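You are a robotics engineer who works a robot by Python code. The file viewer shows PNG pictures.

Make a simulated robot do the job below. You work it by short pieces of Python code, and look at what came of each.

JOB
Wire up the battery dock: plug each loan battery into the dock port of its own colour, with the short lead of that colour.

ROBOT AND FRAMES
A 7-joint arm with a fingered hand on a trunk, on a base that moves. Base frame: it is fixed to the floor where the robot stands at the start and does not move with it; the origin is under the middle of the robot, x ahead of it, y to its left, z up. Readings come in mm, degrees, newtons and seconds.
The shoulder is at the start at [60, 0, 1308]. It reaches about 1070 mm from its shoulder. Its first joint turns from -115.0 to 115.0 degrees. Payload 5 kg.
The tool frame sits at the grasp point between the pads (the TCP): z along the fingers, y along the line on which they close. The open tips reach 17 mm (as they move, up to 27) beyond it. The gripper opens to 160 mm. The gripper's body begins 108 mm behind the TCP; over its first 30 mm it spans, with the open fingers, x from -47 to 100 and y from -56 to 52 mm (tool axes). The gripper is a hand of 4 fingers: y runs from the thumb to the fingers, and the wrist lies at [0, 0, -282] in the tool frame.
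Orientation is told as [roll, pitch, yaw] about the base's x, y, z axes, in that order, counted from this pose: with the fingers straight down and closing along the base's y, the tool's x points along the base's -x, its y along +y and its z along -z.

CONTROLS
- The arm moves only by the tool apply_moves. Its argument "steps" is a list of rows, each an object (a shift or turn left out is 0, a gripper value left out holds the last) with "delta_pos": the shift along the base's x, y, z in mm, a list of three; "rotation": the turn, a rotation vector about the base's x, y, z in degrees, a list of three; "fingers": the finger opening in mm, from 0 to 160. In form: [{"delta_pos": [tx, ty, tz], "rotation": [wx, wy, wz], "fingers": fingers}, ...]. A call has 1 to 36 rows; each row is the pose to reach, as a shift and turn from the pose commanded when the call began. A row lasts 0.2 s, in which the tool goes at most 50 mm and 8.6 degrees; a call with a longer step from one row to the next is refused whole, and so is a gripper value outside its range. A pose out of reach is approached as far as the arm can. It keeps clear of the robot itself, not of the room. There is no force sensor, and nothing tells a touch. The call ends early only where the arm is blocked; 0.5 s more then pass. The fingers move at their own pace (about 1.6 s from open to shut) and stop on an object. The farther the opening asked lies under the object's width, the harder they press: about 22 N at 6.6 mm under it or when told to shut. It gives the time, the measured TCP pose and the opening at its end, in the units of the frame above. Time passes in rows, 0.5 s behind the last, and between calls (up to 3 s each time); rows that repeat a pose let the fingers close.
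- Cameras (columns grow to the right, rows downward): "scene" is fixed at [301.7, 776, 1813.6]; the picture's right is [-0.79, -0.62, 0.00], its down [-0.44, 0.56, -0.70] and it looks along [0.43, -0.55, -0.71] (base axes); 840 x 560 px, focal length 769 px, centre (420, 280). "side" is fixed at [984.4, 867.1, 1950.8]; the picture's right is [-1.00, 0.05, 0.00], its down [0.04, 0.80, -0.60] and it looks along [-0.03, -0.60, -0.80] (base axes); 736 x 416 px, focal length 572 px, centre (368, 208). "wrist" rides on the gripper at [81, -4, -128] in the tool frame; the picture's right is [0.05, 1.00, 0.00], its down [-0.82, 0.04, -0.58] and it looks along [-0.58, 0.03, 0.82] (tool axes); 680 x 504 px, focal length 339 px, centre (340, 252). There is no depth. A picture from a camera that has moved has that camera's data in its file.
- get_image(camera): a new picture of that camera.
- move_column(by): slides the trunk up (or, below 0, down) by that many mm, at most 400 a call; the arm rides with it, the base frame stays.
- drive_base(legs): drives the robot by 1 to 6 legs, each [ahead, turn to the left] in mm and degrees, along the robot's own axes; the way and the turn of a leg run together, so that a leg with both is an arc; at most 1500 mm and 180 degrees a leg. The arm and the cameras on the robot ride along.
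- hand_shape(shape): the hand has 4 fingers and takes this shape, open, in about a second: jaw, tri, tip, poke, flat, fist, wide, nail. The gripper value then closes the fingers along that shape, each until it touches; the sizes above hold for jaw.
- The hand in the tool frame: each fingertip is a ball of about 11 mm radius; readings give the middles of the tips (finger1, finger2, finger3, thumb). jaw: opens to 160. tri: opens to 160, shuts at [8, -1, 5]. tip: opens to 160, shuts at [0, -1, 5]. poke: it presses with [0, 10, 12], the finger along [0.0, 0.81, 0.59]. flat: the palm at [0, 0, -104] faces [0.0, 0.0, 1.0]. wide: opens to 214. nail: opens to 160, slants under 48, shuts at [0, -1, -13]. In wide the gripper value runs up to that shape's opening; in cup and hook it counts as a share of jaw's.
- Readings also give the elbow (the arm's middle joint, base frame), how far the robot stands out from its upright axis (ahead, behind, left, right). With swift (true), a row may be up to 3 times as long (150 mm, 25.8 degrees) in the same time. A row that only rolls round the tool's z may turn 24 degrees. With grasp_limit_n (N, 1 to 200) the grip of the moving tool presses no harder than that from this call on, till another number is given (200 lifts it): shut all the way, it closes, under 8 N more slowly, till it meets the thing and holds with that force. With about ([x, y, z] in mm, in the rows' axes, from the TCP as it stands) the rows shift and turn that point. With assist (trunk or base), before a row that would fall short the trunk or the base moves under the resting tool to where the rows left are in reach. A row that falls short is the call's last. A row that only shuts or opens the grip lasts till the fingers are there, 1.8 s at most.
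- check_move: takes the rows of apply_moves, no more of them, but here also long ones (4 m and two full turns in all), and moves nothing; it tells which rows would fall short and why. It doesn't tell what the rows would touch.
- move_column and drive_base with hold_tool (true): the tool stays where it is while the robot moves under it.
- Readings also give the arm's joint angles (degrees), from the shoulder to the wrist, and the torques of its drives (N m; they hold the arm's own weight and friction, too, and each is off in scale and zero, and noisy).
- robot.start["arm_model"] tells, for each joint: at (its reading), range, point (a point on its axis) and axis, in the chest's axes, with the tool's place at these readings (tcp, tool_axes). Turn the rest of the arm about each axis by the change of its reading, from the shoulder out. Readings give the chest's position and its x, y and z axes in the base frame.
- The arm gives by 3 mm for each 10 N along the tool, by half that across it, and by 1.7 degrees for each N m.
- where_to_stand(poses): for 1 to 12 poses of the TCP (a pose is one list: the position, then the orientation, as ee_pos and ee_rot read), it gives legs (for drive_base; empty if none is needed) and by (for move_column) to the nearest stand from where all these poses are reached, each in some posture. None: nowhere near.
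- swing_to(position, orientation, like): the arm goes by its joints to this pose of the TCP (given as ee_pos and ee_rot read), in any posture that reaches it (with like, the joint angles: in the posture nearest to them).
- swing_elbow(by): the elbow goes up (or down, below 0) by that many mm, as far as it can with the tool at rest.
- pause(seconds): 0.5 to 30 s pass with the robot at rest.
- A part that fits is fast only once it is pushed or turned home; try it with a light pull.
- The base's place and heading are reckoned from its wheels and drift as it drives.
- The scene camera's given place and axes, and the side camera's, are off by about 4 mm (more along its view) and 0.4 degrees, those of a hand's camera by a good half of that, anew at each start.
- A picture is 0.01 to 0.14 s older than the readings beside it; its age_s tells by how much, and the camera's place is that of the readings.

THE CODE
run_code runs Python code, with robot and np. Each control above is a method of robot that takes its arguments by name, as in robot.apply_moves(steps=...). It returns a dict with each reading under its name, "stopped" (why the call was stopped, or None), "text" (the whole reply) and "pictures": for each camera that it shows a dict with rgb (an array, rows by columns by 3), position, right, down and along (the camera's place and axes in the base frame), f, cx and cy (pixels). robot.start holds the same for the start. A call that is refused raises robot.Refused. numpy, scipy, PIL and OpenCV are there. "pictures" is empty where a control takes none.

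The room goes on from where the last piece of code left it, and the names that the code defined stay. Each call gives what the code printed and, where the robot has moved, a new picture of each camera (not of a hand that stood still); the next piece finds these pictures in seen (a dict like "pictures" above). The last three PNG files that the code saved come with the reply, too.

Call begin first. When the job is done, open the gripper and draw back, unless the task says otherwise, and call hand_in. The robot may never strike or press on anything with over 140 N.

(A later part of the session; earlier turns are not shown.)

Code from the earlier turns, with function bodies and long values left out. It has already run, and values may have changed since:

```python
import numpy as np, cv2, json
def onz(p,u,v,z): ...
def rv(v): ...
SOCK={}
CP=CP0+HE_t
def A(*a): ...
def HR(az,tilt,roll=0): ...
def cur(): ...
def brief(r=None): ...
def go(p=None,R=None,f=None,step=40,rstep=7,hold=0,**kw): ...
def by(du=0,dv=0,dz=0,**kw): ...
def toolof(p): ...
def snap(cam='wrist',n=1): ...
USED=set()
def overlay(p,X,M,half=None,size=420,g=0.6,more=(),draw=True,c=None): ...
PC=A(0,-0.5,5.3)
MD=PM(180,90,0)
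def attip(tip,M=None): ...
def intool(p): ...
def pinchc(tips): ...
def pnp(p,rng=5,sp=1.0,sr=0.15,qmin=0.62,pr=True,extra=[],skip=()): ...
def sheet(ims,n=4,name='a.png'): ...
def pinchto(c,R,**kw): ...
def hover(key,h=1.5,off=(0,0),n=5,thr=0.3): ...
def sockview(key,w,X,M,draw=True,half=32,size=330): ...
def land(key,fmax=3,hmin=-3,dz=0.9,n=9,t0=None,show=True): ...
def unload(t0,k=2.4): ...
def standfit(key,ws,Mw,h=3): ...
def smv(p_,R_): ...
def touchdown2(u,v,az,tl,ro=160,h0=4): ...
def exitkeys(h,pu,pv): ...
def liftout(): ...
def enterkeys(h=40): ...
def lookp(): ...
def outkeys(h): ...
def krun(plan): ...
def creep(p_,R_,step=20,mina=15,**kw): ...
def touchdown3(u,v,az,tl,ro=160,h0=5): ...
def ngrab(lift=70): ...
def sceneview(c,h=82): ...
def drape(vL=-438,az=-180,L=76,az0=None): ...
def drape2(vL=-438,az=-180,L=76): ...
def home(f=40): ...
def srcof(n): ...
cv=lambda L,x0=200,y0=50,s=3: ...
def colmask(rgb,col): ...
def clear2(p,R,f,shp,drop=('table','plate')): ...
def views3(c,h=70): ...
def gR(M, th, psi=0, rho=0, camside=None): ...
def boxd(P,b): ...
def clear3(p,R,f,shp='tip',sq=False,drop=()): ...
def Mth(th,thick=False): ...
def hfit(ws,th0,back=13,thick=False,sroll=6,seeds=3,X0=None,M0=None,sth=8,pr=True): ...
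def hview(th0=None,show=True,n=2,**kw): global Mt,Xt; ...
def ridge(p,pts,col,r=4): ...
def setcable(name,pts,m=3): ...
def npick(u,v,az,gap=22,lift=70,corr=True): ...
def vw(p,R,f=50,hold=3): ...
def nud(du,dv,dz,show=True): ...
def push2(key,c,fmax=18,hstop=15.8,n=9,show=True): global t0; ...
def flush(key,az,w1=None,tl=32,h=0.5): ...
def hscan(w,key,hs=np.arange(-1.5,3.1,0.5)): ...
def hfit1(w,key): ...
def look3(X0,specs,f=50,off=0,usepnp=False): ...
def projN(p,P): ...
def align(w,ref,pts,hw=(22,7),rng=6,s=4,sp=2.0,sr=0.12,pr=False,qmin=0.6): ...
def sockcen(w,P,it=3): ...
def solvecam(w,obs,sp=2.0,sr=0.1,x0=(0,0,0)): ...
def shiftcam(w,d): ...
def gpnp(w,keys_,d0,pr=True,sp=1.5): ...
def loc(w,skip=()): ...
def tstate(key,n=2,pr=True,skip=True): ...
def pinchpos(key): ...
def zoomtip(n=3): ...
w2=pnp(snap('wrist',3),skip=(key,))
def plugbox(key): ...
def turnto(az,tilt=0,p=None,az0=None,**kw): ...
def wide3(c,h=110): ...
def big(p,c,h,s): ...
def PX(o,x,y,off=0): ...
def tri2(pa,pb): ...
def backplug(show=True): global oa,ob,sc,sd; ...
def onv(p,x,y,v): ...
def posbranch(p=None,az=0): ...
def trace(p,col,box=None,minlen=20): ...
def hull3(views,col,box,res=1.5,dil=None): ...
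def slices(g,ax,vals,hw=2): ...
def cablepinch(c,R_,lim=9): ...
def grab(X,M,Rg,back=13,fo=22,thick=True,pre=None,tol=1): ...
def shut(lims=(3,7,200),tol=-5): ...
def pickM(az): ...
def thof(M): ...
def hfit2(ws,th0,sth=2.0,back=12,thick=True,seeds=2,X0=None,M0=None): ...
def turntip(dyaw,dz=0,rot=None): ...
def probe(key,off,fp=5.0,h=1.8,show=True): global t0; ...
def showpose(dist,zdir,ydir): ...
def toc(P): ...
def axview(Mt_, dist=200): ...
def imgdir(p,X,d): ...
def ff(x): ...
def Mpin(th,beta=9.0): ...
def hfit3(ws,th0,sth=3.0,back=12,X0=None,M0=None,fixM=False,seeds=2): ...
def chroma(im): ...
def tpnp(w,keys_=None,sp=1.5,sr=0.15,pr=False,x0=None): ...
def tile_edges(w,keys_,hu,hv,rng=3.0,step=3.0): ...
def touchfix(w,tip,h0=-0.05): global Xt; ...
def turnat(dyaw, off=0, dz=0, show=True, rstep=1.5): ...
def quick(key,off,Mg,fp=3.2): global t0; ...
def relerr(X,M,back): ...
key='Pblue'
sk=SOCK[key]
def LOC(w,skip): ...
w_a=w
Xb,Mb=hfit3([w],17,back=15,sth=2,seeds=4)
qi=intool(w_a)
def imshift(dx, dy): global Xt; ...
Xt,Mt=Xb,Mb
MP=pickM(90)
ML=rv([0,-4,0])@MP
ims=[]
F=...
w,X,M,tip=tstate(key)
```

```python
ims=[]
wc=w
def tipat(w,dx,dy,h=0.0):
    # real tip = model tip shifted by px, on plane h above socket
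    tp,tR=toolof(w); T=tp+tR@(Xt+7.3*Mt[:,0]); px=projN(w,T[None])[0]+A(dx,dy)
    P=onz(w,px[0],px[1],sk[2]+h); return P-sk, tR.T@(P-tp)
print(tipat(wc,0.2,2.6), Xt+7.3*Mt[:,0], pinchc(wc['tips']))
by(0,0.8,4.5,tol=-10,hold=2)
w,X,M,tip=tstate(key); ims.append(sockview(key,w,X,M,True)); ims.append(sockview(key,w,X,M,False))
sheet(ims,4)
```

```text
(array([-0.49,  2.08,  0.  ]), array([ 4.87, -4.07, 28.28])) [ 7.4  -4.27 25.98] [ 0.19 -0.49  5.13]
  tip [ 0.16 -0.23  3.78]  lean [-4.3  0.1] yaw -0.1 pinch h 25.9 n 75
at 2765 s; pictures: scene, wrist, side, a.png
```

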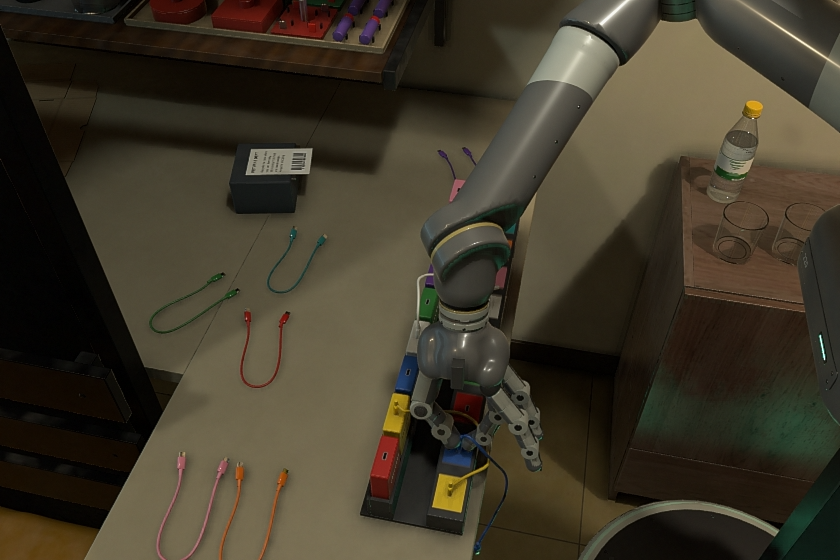

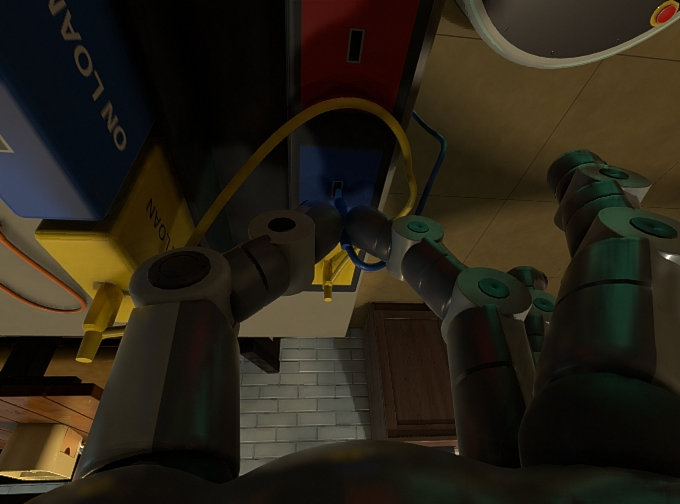

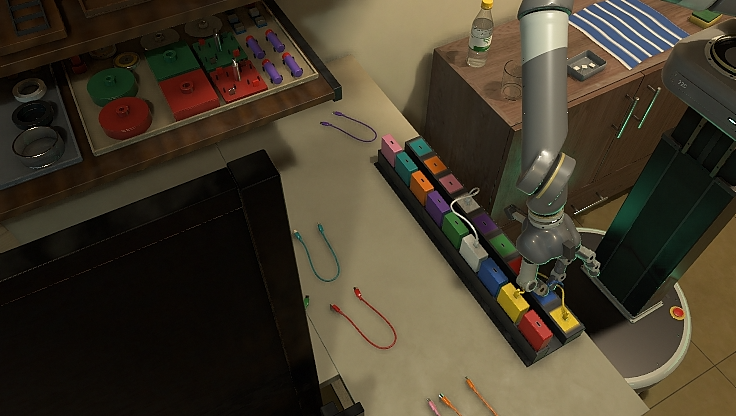

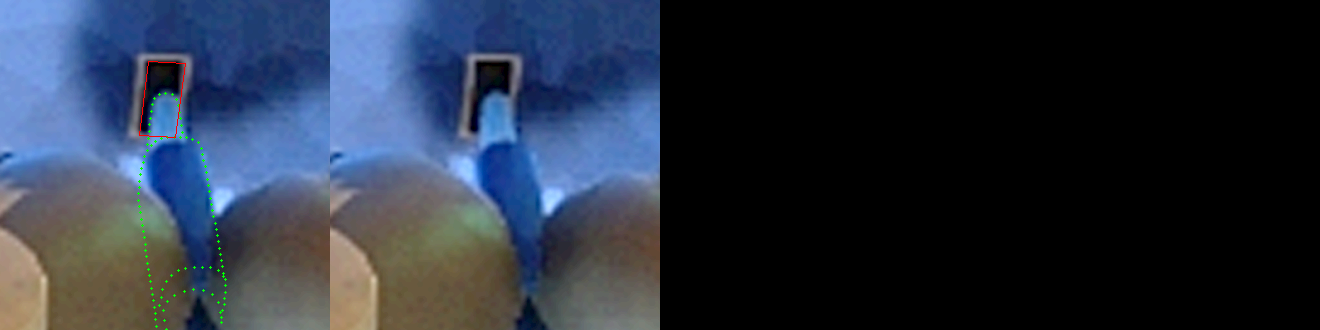

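```python
touchfix(w,A(0,0,2.1))
T_=Xt+7.3*Mt[:,0]; print(T_, thof(Mt))
Mt2=rv([0,-1.5,0])@Mt; print(thof(Mt2))
if thof(Mt2)>thof(Mt): Mt2=rv([0,1.5,0])@Mt
Mt=Mt2; Xt=T_-7.3*Mt[:,0]
p_,R_=attip(sk+A(0,0,3.5),ML); pc_,Rc_=cur()
w,X,M,tip=tstate(key)
ims=[]
# rotate about tip to the wanted attitude, small
go(pc_+(p_-attip(sk+tip,M)[0]),R_,tol=-10,hold=1)
w,X,M,tip=hover(key,h=1.5)
ims.append(sockview(key,w,X,M,True))
w,X,M,tip,F,t0=land(key,fmax=3,hmin=-2.5,dz=0.8,n=7)
sheet(ims,4)
```

```text
rayshift 2.95 pinch in plug [-17.3  -1.6  -0.4]
[ 6.13 -4.23 28.64] 17.76275923187757
16.262759231877574
  tip [-0.14  1.83  1.63]  lean [-4.2 -1.4] yaw -0.2 pinch h 25.9 n 77
  tip [ 0.03 -0.13  3.29]  lean [-4.   0.2] yaw -0.2 pinch h 27.6 n 79
  tip [ 0.03 -0.1   2.19]  lean [-4.   0.2] yaw -0.2 pinch h 26.5 n 80
F [ 0.1  0.3 -0.3]  tip [ 0.15 -0.14  1.16]  lean [-4.   0.2] yaw -0.2 pinch h 25.5 n 79
F [0.5 0.4 0.3]  tip [ 0.3  -0.26  0.27]  lean [-4.   0.2] yaw -0.2 pinch h 24.6 n 79
F [0.6 0.5 0.2]  tip [ 0.31 -0.22  0.25]  lean [-4.   0.2] yaw -0.2 pinch h 24.6 n 79
F [0.3 0.1 2.2]  tip [ 0.36 -0.27 -0.75]  lean [-3.9  0.1] yaw -0.2 pinch h 23.6 n 81
F [0.8 0.4 2.8]  tip [ 0.16 -0.51 -1.5 ]  lean [-4.   0.1] yaw -0.2 pinch h 22.8 n 80
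F [0.7 0.3 4.7]  tip [ 0.18  0.32 -1.85]  lean [-4.   0.2] yaw -0.2 pinch h 22.5 n 80
at 2777 s; pictures: scene, wrist, side, a.png
```

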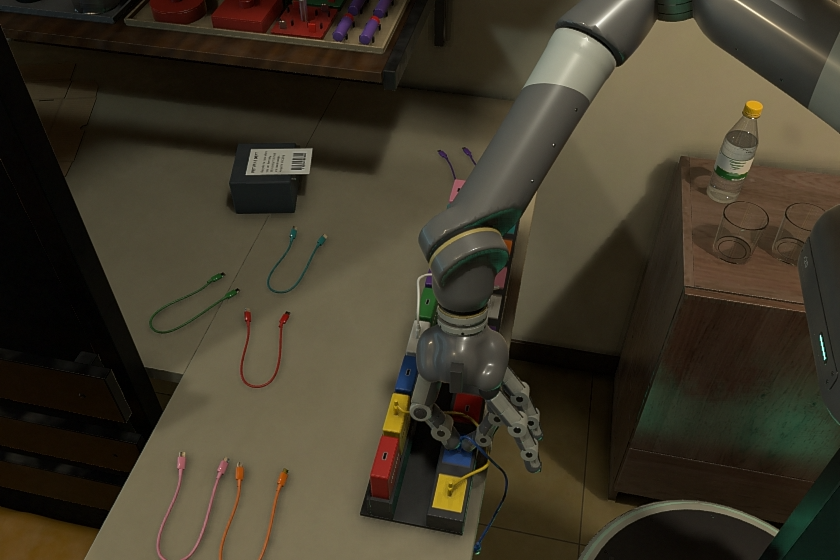

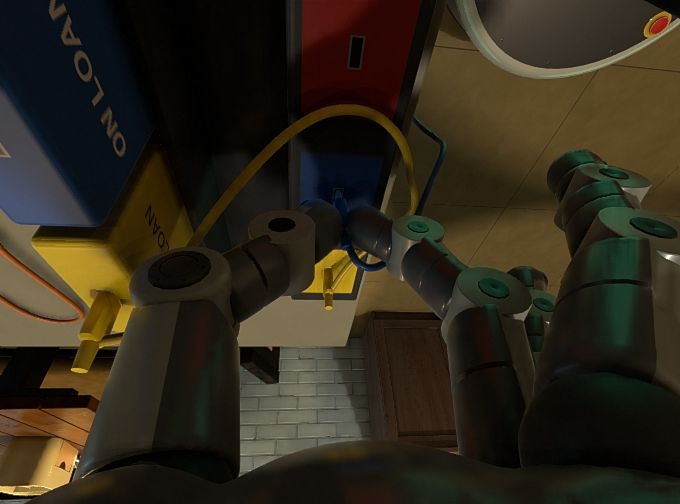

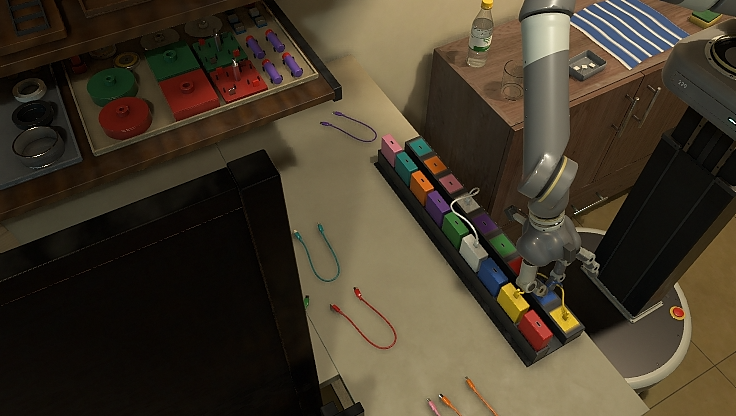

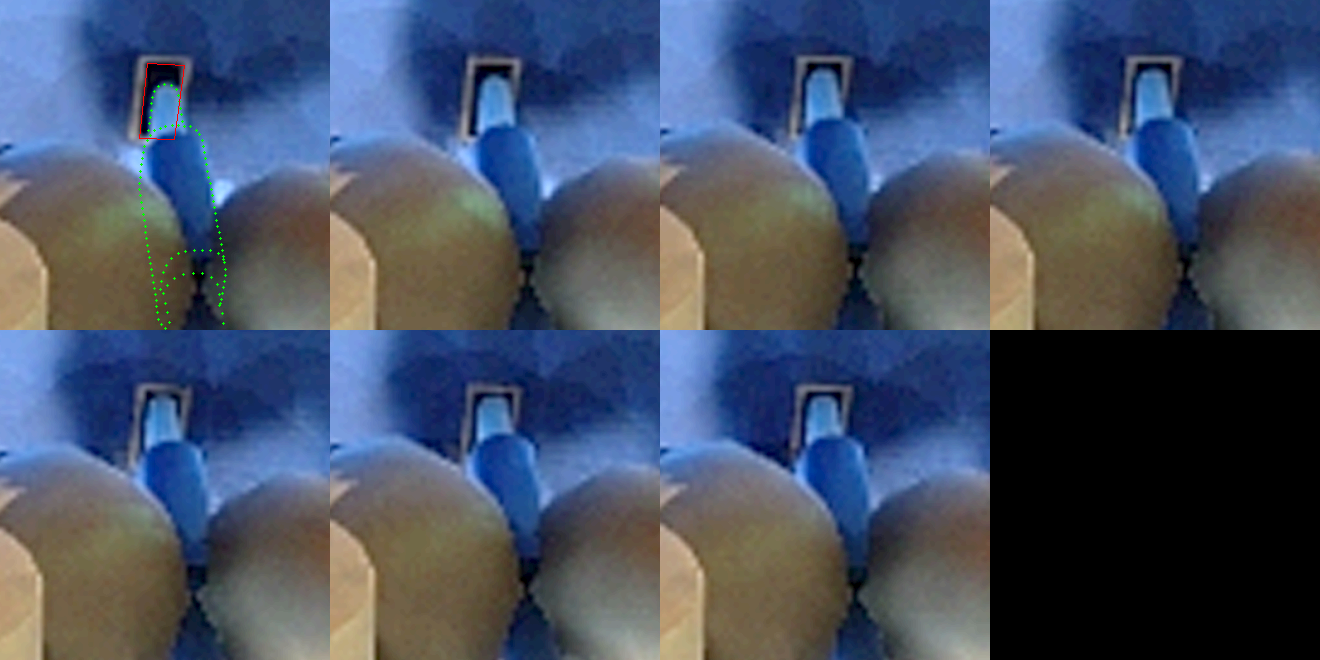

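```python
ims=[]
for i in range(6):
    F,tip=nud(0.3 if i<4 else 0,-0.1 if i<2 else 0,-1.0)
    if F[2]>11 or tip[2]<-6: break
sheet(ims,3)
```

```text
cmd 0.3 -0.1 -1.0 F [0.4 0.2 5.1]  tip [ 0.28  0.25 -1.91]  lean [-4.   0.2] yaw -0.2 pinch h 22.4 n 80
cmd 0.3 -0.1 -1.0 F [-0.   0.5  7.1]  tip [ 0.36 -0.29 -2.83]  lean [-4.1  0.1] yaw -0.2 pinch h 21.5 n 80
cmd 0.3 0 -1.0 F [0.1 0.3 7.3]  tip [ 0.36 -0.11 -3.06]  lean [-4.1  0.1] yaw -0.2 pinch h 21.2 n 80
cmd 0.3 0 -1.0 F [-1.2  0.8  9. ]  tip [ 0.85 -0.3  -3.79]  lean [-4.1  0. ] yaw -0.1 pinch h 20.5 n 80
cmd 0 0 -1.0 F [-1.1  0.8  8.6]  tip [ 0.85 -0.27 -3.82]  lean [-4.  0.] yaw -0.1 pinch h 20.5 n 79
cmd 0 0 -1.0 F [-0.5  1.  10.6]  tip [ 0.74 -0.59 -4.59]  lean [-4. -0.] yaw -0.1 pinch h 19.7 n 81
at 2787 s; pictures: scene, wrist, side, a.png
```

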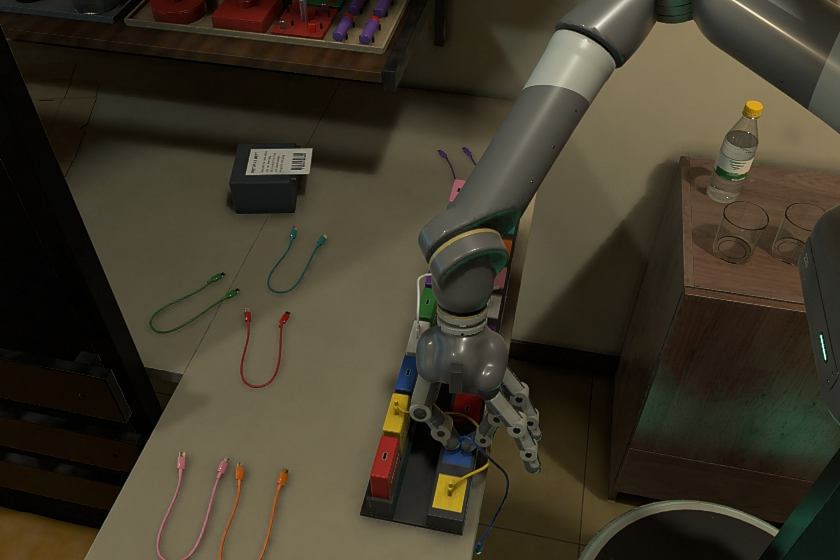

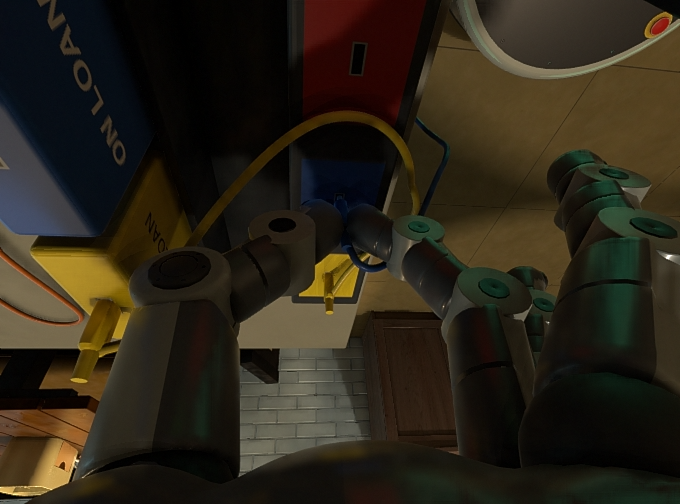

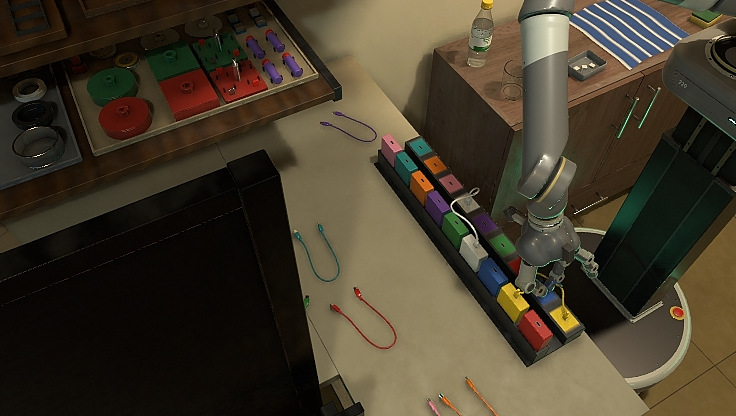

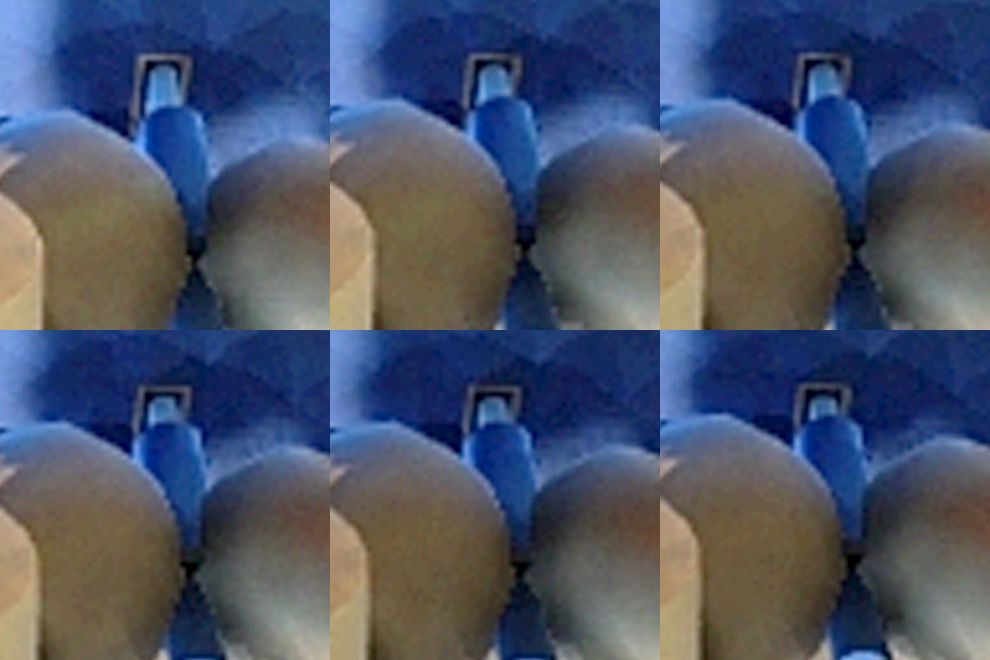

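```python
ims=[]
for i in range(5):
    try: F,tip=nud(0.1,0.15,-1.0)
    except Exception as e: print(e); break
    if F[2]>15.5 or tip[2]<-7.4: break
sheet(ims,3)
```

```text
cmd 0.1 0.15 -1.0 F [-0.1  0.5 12.2]  tip [ 0.61  0.07 -5.03]  lean [-4.1  0. ] yaw -0.2 pinch h 19.3 n 81
cmd 0.1 0.15 -1.0 F [-0.9 -0.2 11.6]  tip [ 1.07  0.4  -6.52]  lean [-4.1  0. ] yaw -0.2 pinch h 17.8 n 80
cmd 0.1 0.15 -1.0 F [-0.  -0.5 12.3]  tip [ 1.04  0.34 -6.53]  lean [-4.1  0. ] yaw -0.2 pinch h 17.8 n 80
cmd 0.1 0.15 -1.0 F [ 0.  -0.5 14.7]  tip [ 1.12  0.36 -6.61]  lean [-4.2  0. ] yaw -0.2 pinch h 17.7 n 80
cmd 0.1 0.15 -1.0 F [-0.2 -0.5 16.9]  tip [ 1.27  0.42 -6.75]  lean [-4.3  0.1] yaw -0.2 pinch h 17.5 n 80
at 2796 s; pictures: scene, wrist, side, a.png
```

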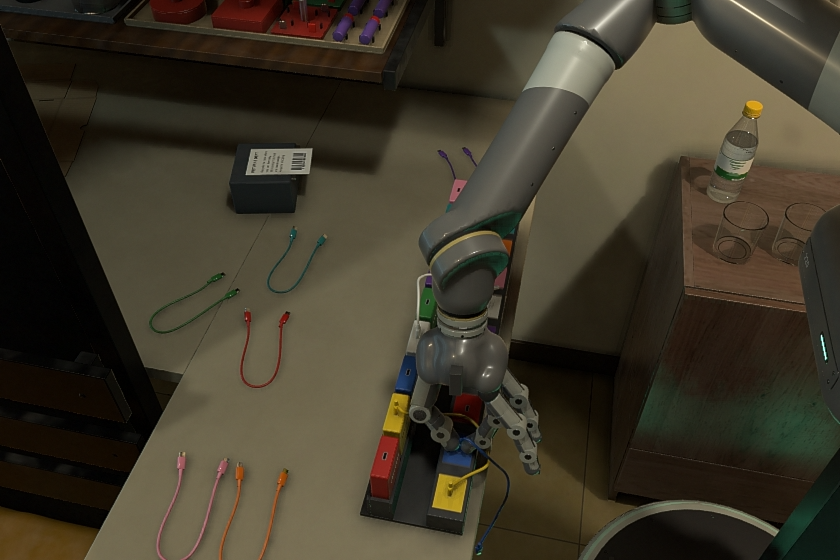

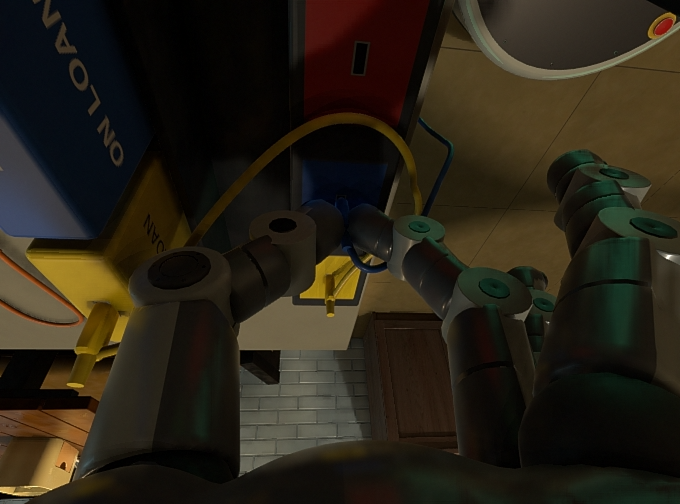

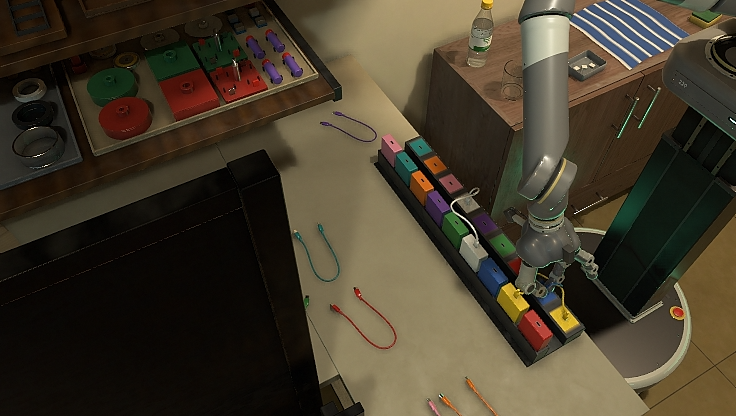

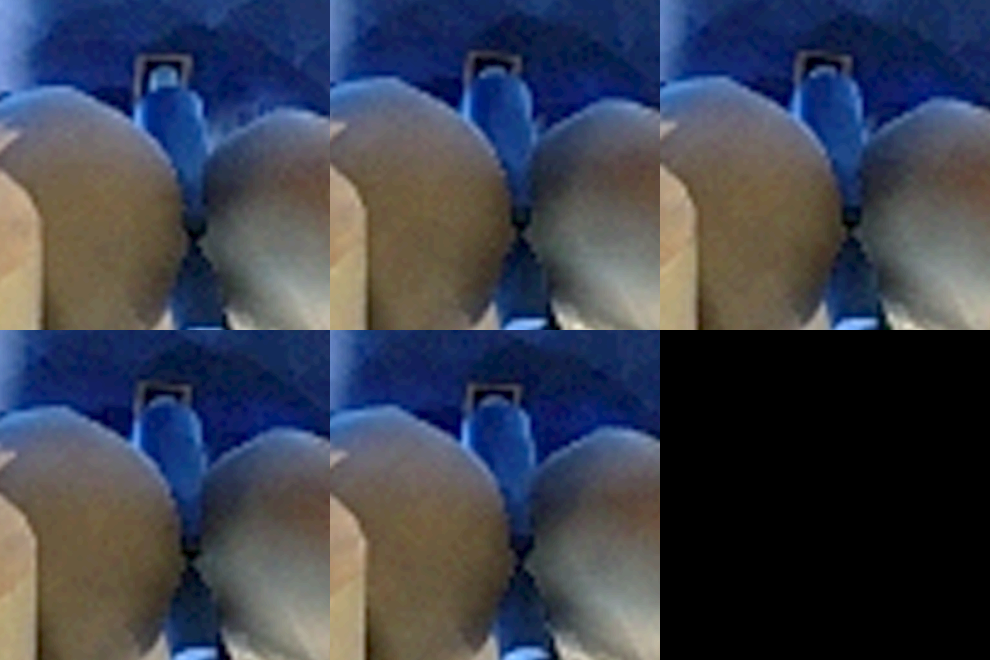

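```python
print(srcof('pservo')); print(srcof('pinchpos'))
ims=[]
unload(t0); go(f=14,hold=3,tol=-10)
w=tpnp(snap('wrist',3)); ims.append(sockview(key,w,sk,MD,False,half=40))
by(0,0,4,tol=-10)
print(clear3(sk+A(0,0,15.5)-HR(88,15)@PC,HR(88,15),0,sq=True,drop=('bar',)))
pinchto(sk+A(0,0,22),HR(88,15),f=14,tol=-10)
push2(key,A(0,0,19.0),hstop=15.2,fmax=15)
sheet(ims,3)
```

```text
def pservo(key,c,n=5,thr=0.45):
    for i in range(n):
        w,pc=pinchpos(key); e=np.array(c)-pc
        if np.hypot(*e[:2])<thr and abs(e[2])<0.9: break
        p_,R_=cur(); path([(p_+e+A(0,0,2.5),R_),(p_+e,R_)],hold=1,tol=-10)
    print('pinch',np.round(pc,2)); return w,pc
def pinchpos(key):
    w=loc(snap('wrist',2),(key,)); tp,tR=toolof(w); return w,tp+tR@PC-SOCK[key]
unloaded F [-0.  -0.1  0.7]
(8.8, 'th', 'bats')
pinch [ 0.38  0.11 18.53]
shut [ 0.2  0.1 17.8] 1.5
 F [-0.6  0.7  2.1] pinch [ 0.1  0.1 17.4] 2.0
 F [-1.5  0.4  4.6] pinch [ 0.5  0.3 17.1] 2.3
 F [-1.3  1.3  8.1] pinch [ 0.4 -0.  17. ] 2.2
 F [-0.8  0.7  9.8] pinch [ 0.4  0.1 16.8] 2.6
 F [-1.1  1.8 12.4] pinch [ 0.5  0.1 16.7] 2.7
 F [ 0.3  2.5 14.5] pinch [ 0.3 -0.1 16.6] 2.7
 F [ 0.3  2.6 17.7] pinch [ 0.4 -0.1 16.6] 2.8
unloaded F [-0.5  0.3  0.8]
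at 2834 s; pictures: scene, wrist, side, a.png
```

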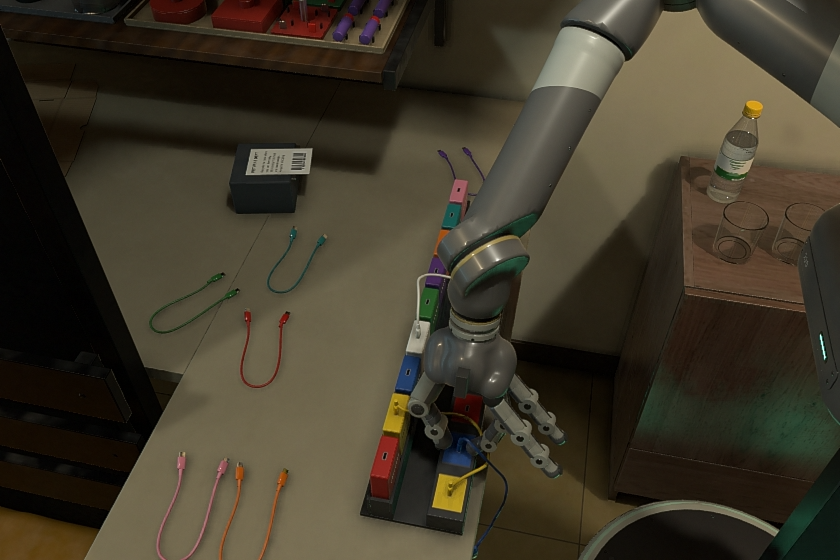

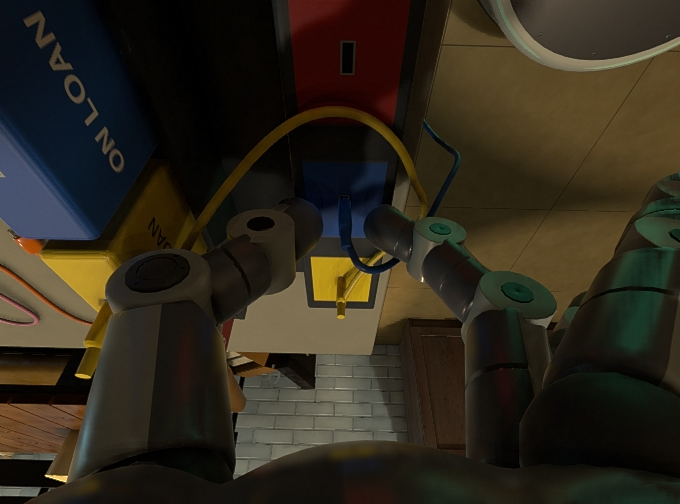

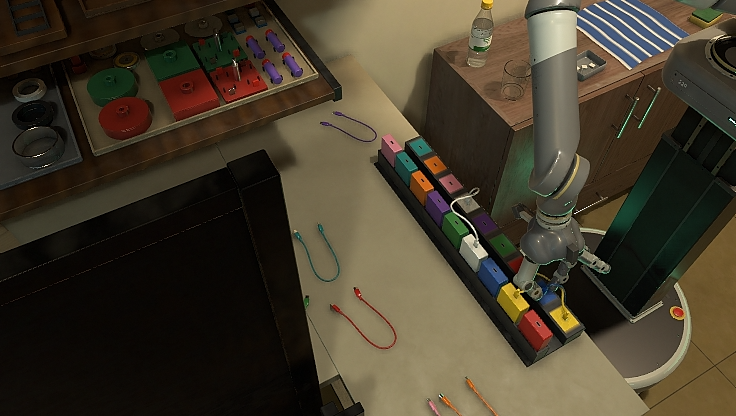

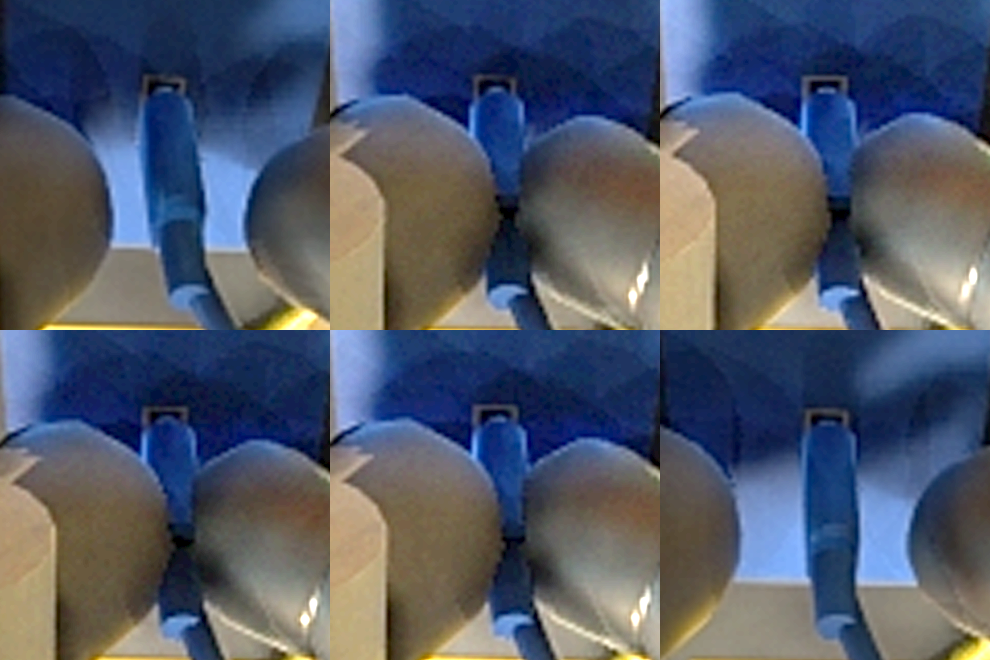

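```python
print(srcof('standfit'))
w1=tpnp(snap('wrist',3))
X1,M1=standfit(key,[w1],MD,h=0.5)
ims=[overlay(w1,X1,M1,size=400,half=30)]
by(0,0,45,tol=-3); go(f=40)
pinchto(sk+A(-20,0,85),HR(45,15),tol=0); pinchto(sk+A(-30,3,70),HR(5,30),tol=0)
pinchto(sk+A(-28,3,36),HR(5,42),tol=-2,hold=2)
w2=pnp(snap('wrist',3),skip=(key,),pr=True)
X,M=standfit(key,[w1,w2],MD,h=0.5)
ims+= [overlay(w2,X,M,size=400,half=30),overlay(w2,sk,MD,size=400,half=30,draw=False)]
sheet(ims,3)
```

```text
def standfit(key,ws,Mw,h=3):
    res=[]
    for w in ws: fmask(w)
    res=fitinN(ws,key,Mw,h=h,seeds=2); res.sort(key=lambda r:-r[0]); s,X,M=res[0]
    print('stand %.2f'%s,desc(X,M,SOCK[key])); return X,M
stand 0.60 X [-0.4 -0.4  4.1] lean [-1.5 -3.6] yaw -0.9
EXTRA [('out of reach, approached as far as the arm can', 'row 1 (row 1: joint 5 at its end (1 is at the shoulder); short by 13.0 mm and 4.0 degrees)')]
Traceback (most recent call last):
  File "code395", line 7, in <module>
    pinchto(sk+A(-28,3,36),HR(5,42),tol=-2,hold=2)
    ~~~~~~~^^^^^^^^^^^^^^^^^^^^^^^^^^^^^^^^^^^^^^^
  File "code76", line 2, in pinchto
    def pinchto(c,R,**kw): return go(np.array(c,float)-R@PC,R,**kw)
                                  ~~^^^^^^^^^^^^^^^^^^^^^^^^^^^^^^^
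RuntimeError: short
at 2840 s; pictures: scene, wrist, side
```

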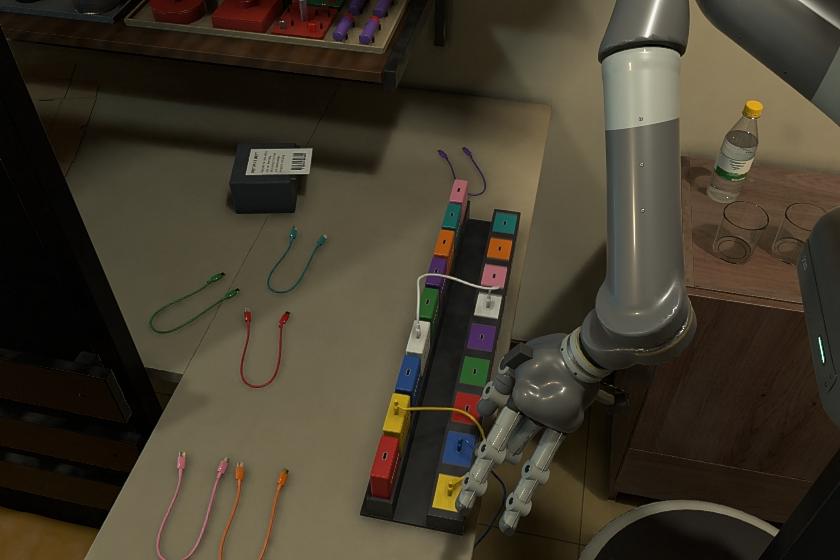

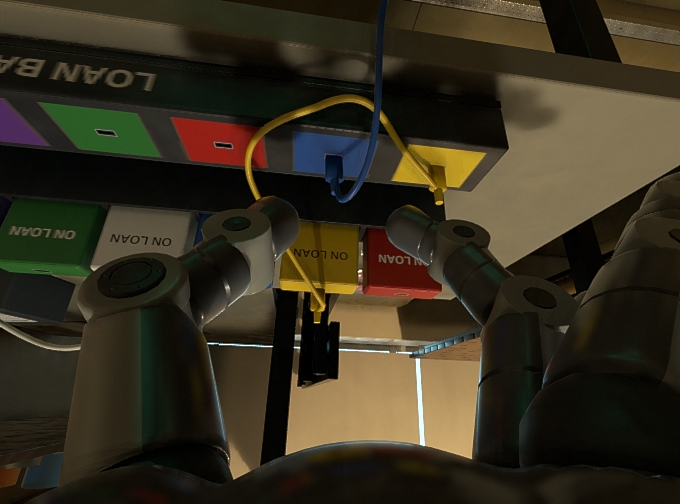

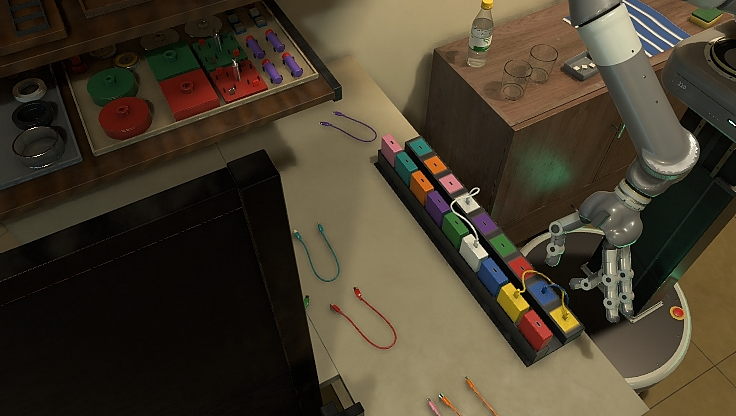

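```python
brief()
w2=pnp(snap('wrist',4),skip=(key,),pr=True)
X,M=standfit(key,[w2],MD,h=0.5)
ims=[overlay(w2,X,M,size=400,half=30),overlay(w2,sk,MD,size=400,half=30,draw=False),overlay(w2,SOCK['Pyellow'],MD,size=400,half=30,draw=False)]
sheet(ims,3)
print(srcof('posbranch')); print(srcof('swq'))
```

```text
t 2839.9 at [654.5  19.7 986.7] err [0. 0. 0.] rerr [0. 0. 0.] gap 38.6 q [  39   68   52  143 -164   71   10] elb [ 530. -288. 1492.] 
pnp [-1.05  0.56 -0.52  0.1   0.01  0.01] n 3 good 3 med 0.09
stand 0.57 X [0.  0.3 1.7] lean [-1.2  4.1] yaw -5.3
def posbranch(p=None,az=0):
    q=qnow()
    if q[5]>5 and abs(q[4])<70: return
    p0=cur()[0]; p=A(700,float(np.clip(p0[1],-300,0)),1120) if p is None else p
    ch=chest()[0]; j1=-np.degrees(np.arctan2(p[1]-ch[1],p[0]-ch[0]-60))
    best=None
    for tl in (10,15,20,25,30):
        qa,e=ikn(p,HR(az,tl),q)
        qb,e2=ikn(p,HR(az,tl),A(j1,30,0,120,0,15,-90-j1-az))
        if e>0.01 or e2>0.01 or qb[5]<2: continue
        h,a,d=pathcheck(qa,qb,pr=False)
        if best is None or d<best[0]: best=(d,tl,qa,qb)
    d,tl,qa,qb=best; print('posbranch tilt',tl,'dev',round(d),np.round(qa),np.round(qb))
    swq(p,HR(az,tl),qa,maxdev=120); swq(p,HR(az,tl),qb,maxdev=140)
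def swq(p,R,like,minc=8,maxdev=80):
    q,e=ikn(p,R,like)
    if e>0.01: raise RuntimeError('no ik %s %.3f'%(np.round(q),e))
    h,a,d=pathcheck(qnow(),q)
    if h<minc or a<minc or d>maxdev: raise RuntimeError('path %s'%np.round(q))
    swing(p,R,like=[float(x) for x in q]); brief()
at 2840 s; pictures: a.png
```

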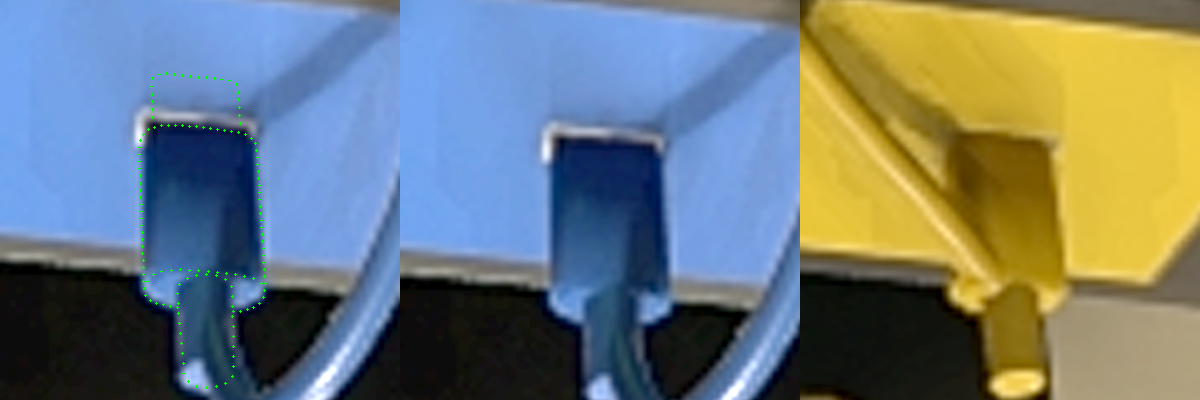

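```python
pinchto(sk+A(-30,3,75),HR(10,25),tol=0); pinchto(sk+A(-20,0,85),HR(45,15),tol=0); pinchto(sk+A(-3,0,70),HR(88,15),tol=0,f=20); brief()
pinchto(sk+A(0,0,24),HR(88,15),f=14,tol=-10)
ims=[]
push2(key,A(0,0,21.8),hstop=15.4,fmax=17,n=10)
sheet(ims,3)
```

```text
t 2844.9 at [685.   16.7 992.9] err [0.6 0.9 0.4] rerr [0.  0.3 0.3] gap 20.0 q [  44   62   55  118  -75   41 -137] elb [ 508. -299. 1525.] 
pinch [ 0.34 -0.5  22.34]
shut [-0.6  0.2 22. ] 1.2
 F [0.2 0.9 2.4] pinch [-0.4 -0.6 21.8] 1.2
 F [-0.1  0.6  6.2] pinch [-0.2 -0.4 21.5] 1.0
 F [-0.1  0.5  8.9] pinch [-0.  -0.1 21.2] 1.3
 F [-0.9  0.1 11.4] pinch [ 0.5  0.1 20.2] 1.4
 F [-0.5 -0.1 13.2] pinch [ 0.4 -0.  19.9] 1.8
 F [-0.6 -0.5 15.9] pinch [ 0.3 -0.3 19.5] 1.8
 F [-1.3 -1.8 16.5] pinch [ 0.6  0.1 19.4] 1.8
 F [-0.3 -2.1 21.1] pinch [ 0.2 -0.3 18.6] 2.5
unloaded F [-0.1 -2.2  0.7]
at 2878 s; pictures: scene, wrist, side, a.png
```

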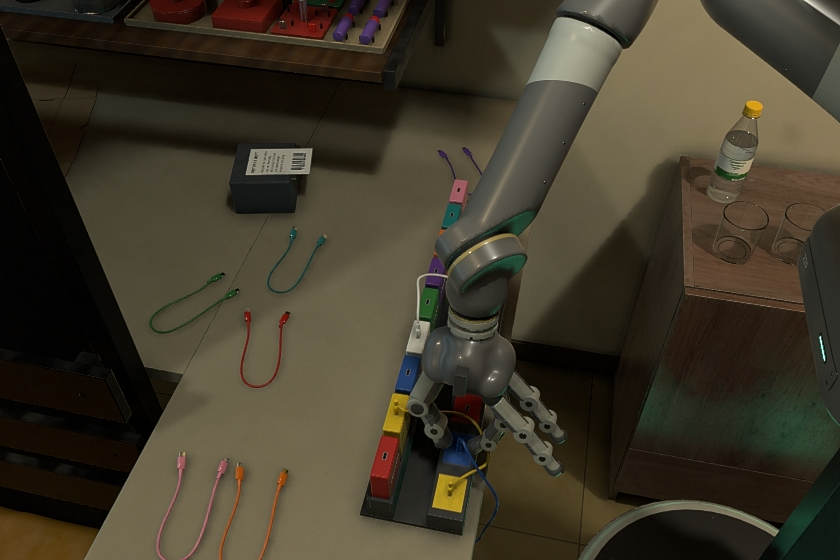

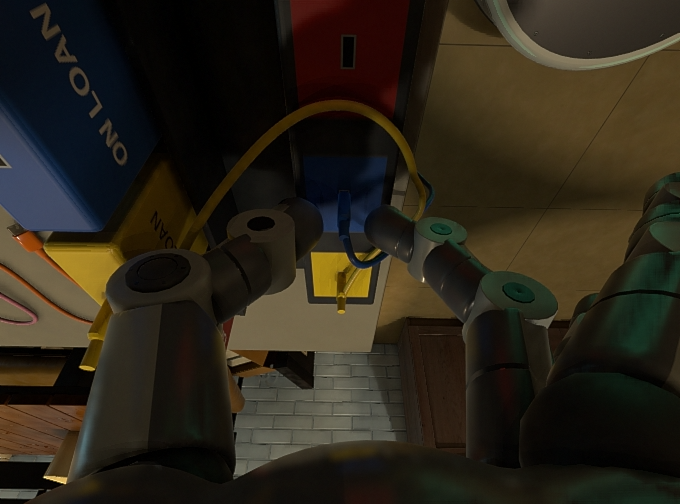

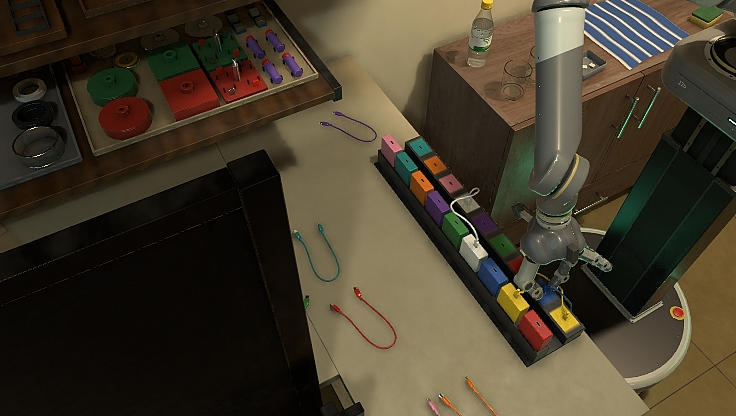

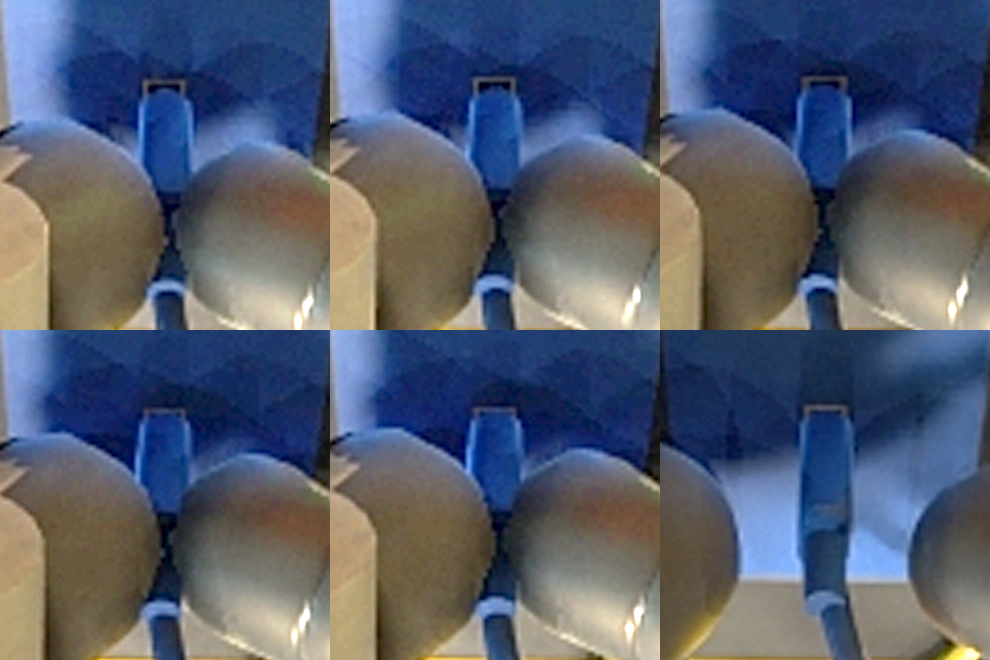

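```python
USED.add(key); plugbox(key)
by(0,0,45,tol=-3); go(f=40)
pinchto(sk+A(-20,0,85),HR(45,15),tol=0); pinchto(sk+A(-30,3,70),HR(8,28),tol=0,hold=2)
w2=pnp(snap('wrist',4),skip=(key,),pr=True)
X,M=standfit(key,[w2],MD,h=0.5)
ims=[overlay(w2,X,M,size=400,half=30),overlay(w2,sk,MD,size=400,half=30,draw=False)]
sheet(ims,3)
go(A(600,20,1030),HR(5,15)); brief()
print(srcof('look3')); print(srcof('locate')); print(srcof('grab')); print(srcof('relerr')); print(srcof('shut'))
```

```text
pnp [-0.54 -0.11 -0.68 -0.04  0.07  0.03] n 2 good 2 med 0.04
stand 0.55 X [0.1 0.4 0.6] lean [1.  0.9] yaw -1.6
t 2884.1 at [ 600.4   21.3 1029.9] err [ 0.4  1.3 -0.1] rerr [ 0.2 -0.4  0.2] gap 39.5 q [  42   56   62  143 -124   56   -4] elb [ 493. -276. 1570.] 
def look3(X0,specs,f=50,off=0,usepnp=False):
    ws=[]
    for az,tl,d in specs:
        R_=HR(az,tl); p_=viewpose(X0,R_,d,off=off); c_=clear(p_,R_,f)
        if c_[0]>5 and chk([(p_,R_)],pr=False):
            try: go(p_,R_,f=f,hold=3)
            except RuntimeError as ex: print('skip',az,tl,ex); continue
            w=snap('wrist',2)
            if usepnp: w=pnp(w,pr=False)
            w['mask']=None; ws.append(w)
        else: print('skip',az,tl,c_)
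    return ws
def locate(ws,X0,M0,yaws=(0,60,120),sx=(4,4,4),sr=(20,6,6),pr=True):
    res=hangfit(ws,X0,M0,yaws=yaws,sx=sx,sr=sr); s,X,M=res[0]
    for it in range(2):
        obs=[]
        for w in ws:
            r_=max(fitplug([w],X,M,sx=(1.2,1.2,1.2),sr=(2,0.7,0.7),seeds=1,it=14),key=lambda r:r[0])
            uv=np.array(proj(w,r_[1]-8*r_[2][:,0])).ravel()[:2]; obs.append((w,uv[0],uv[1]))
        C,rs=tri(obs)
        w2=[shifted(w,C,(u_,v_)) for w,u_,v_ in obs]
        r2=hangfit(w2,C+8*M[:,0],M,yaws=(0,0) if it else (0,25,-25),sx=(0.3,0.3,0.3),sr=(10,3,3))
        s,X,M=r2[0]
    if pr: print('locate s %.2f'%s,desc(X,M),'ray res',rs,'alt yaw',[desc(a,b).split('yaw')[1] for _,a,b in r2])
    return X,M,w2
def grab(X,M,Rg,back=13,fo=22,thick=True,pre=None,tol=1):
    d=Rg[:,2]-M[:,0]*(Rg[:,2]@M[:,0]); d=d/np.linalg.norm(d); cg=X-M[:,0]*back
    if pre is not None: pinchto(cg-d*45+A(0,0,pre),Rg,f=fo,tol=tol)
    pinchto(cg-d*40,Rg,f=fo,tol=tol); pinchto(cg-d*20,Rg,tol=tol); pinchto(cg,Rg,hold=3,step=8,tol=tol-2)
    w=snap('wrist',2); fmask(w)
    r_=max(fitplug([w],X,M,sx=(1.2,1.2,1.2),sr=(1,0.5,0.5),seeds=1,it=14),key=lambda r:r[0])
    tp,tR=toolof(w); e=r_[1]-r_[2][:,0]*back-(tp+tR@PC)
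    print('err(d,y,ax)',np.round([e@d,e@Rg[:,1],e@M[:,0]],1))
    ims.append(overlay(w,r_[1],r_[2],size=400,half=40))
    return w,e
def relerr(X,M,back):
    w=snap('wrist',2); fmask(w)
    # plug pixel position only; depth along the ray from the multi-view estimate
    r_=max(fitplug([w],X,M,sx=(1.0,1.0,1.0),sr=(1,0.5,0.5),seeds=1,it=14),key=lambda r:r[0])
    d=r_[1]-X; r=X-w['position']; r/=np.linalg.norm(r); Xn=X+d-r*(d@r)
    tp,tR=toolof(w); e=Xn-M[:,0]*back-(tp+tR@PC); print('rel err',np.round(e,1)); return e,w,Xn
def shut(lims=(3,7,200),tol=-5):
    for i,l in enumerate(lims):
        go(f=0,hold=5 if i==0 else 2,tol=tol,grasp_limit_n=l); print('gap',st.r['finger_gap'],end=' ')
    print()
at 2884 s; pictures: scene, wrist, side, a.png
```

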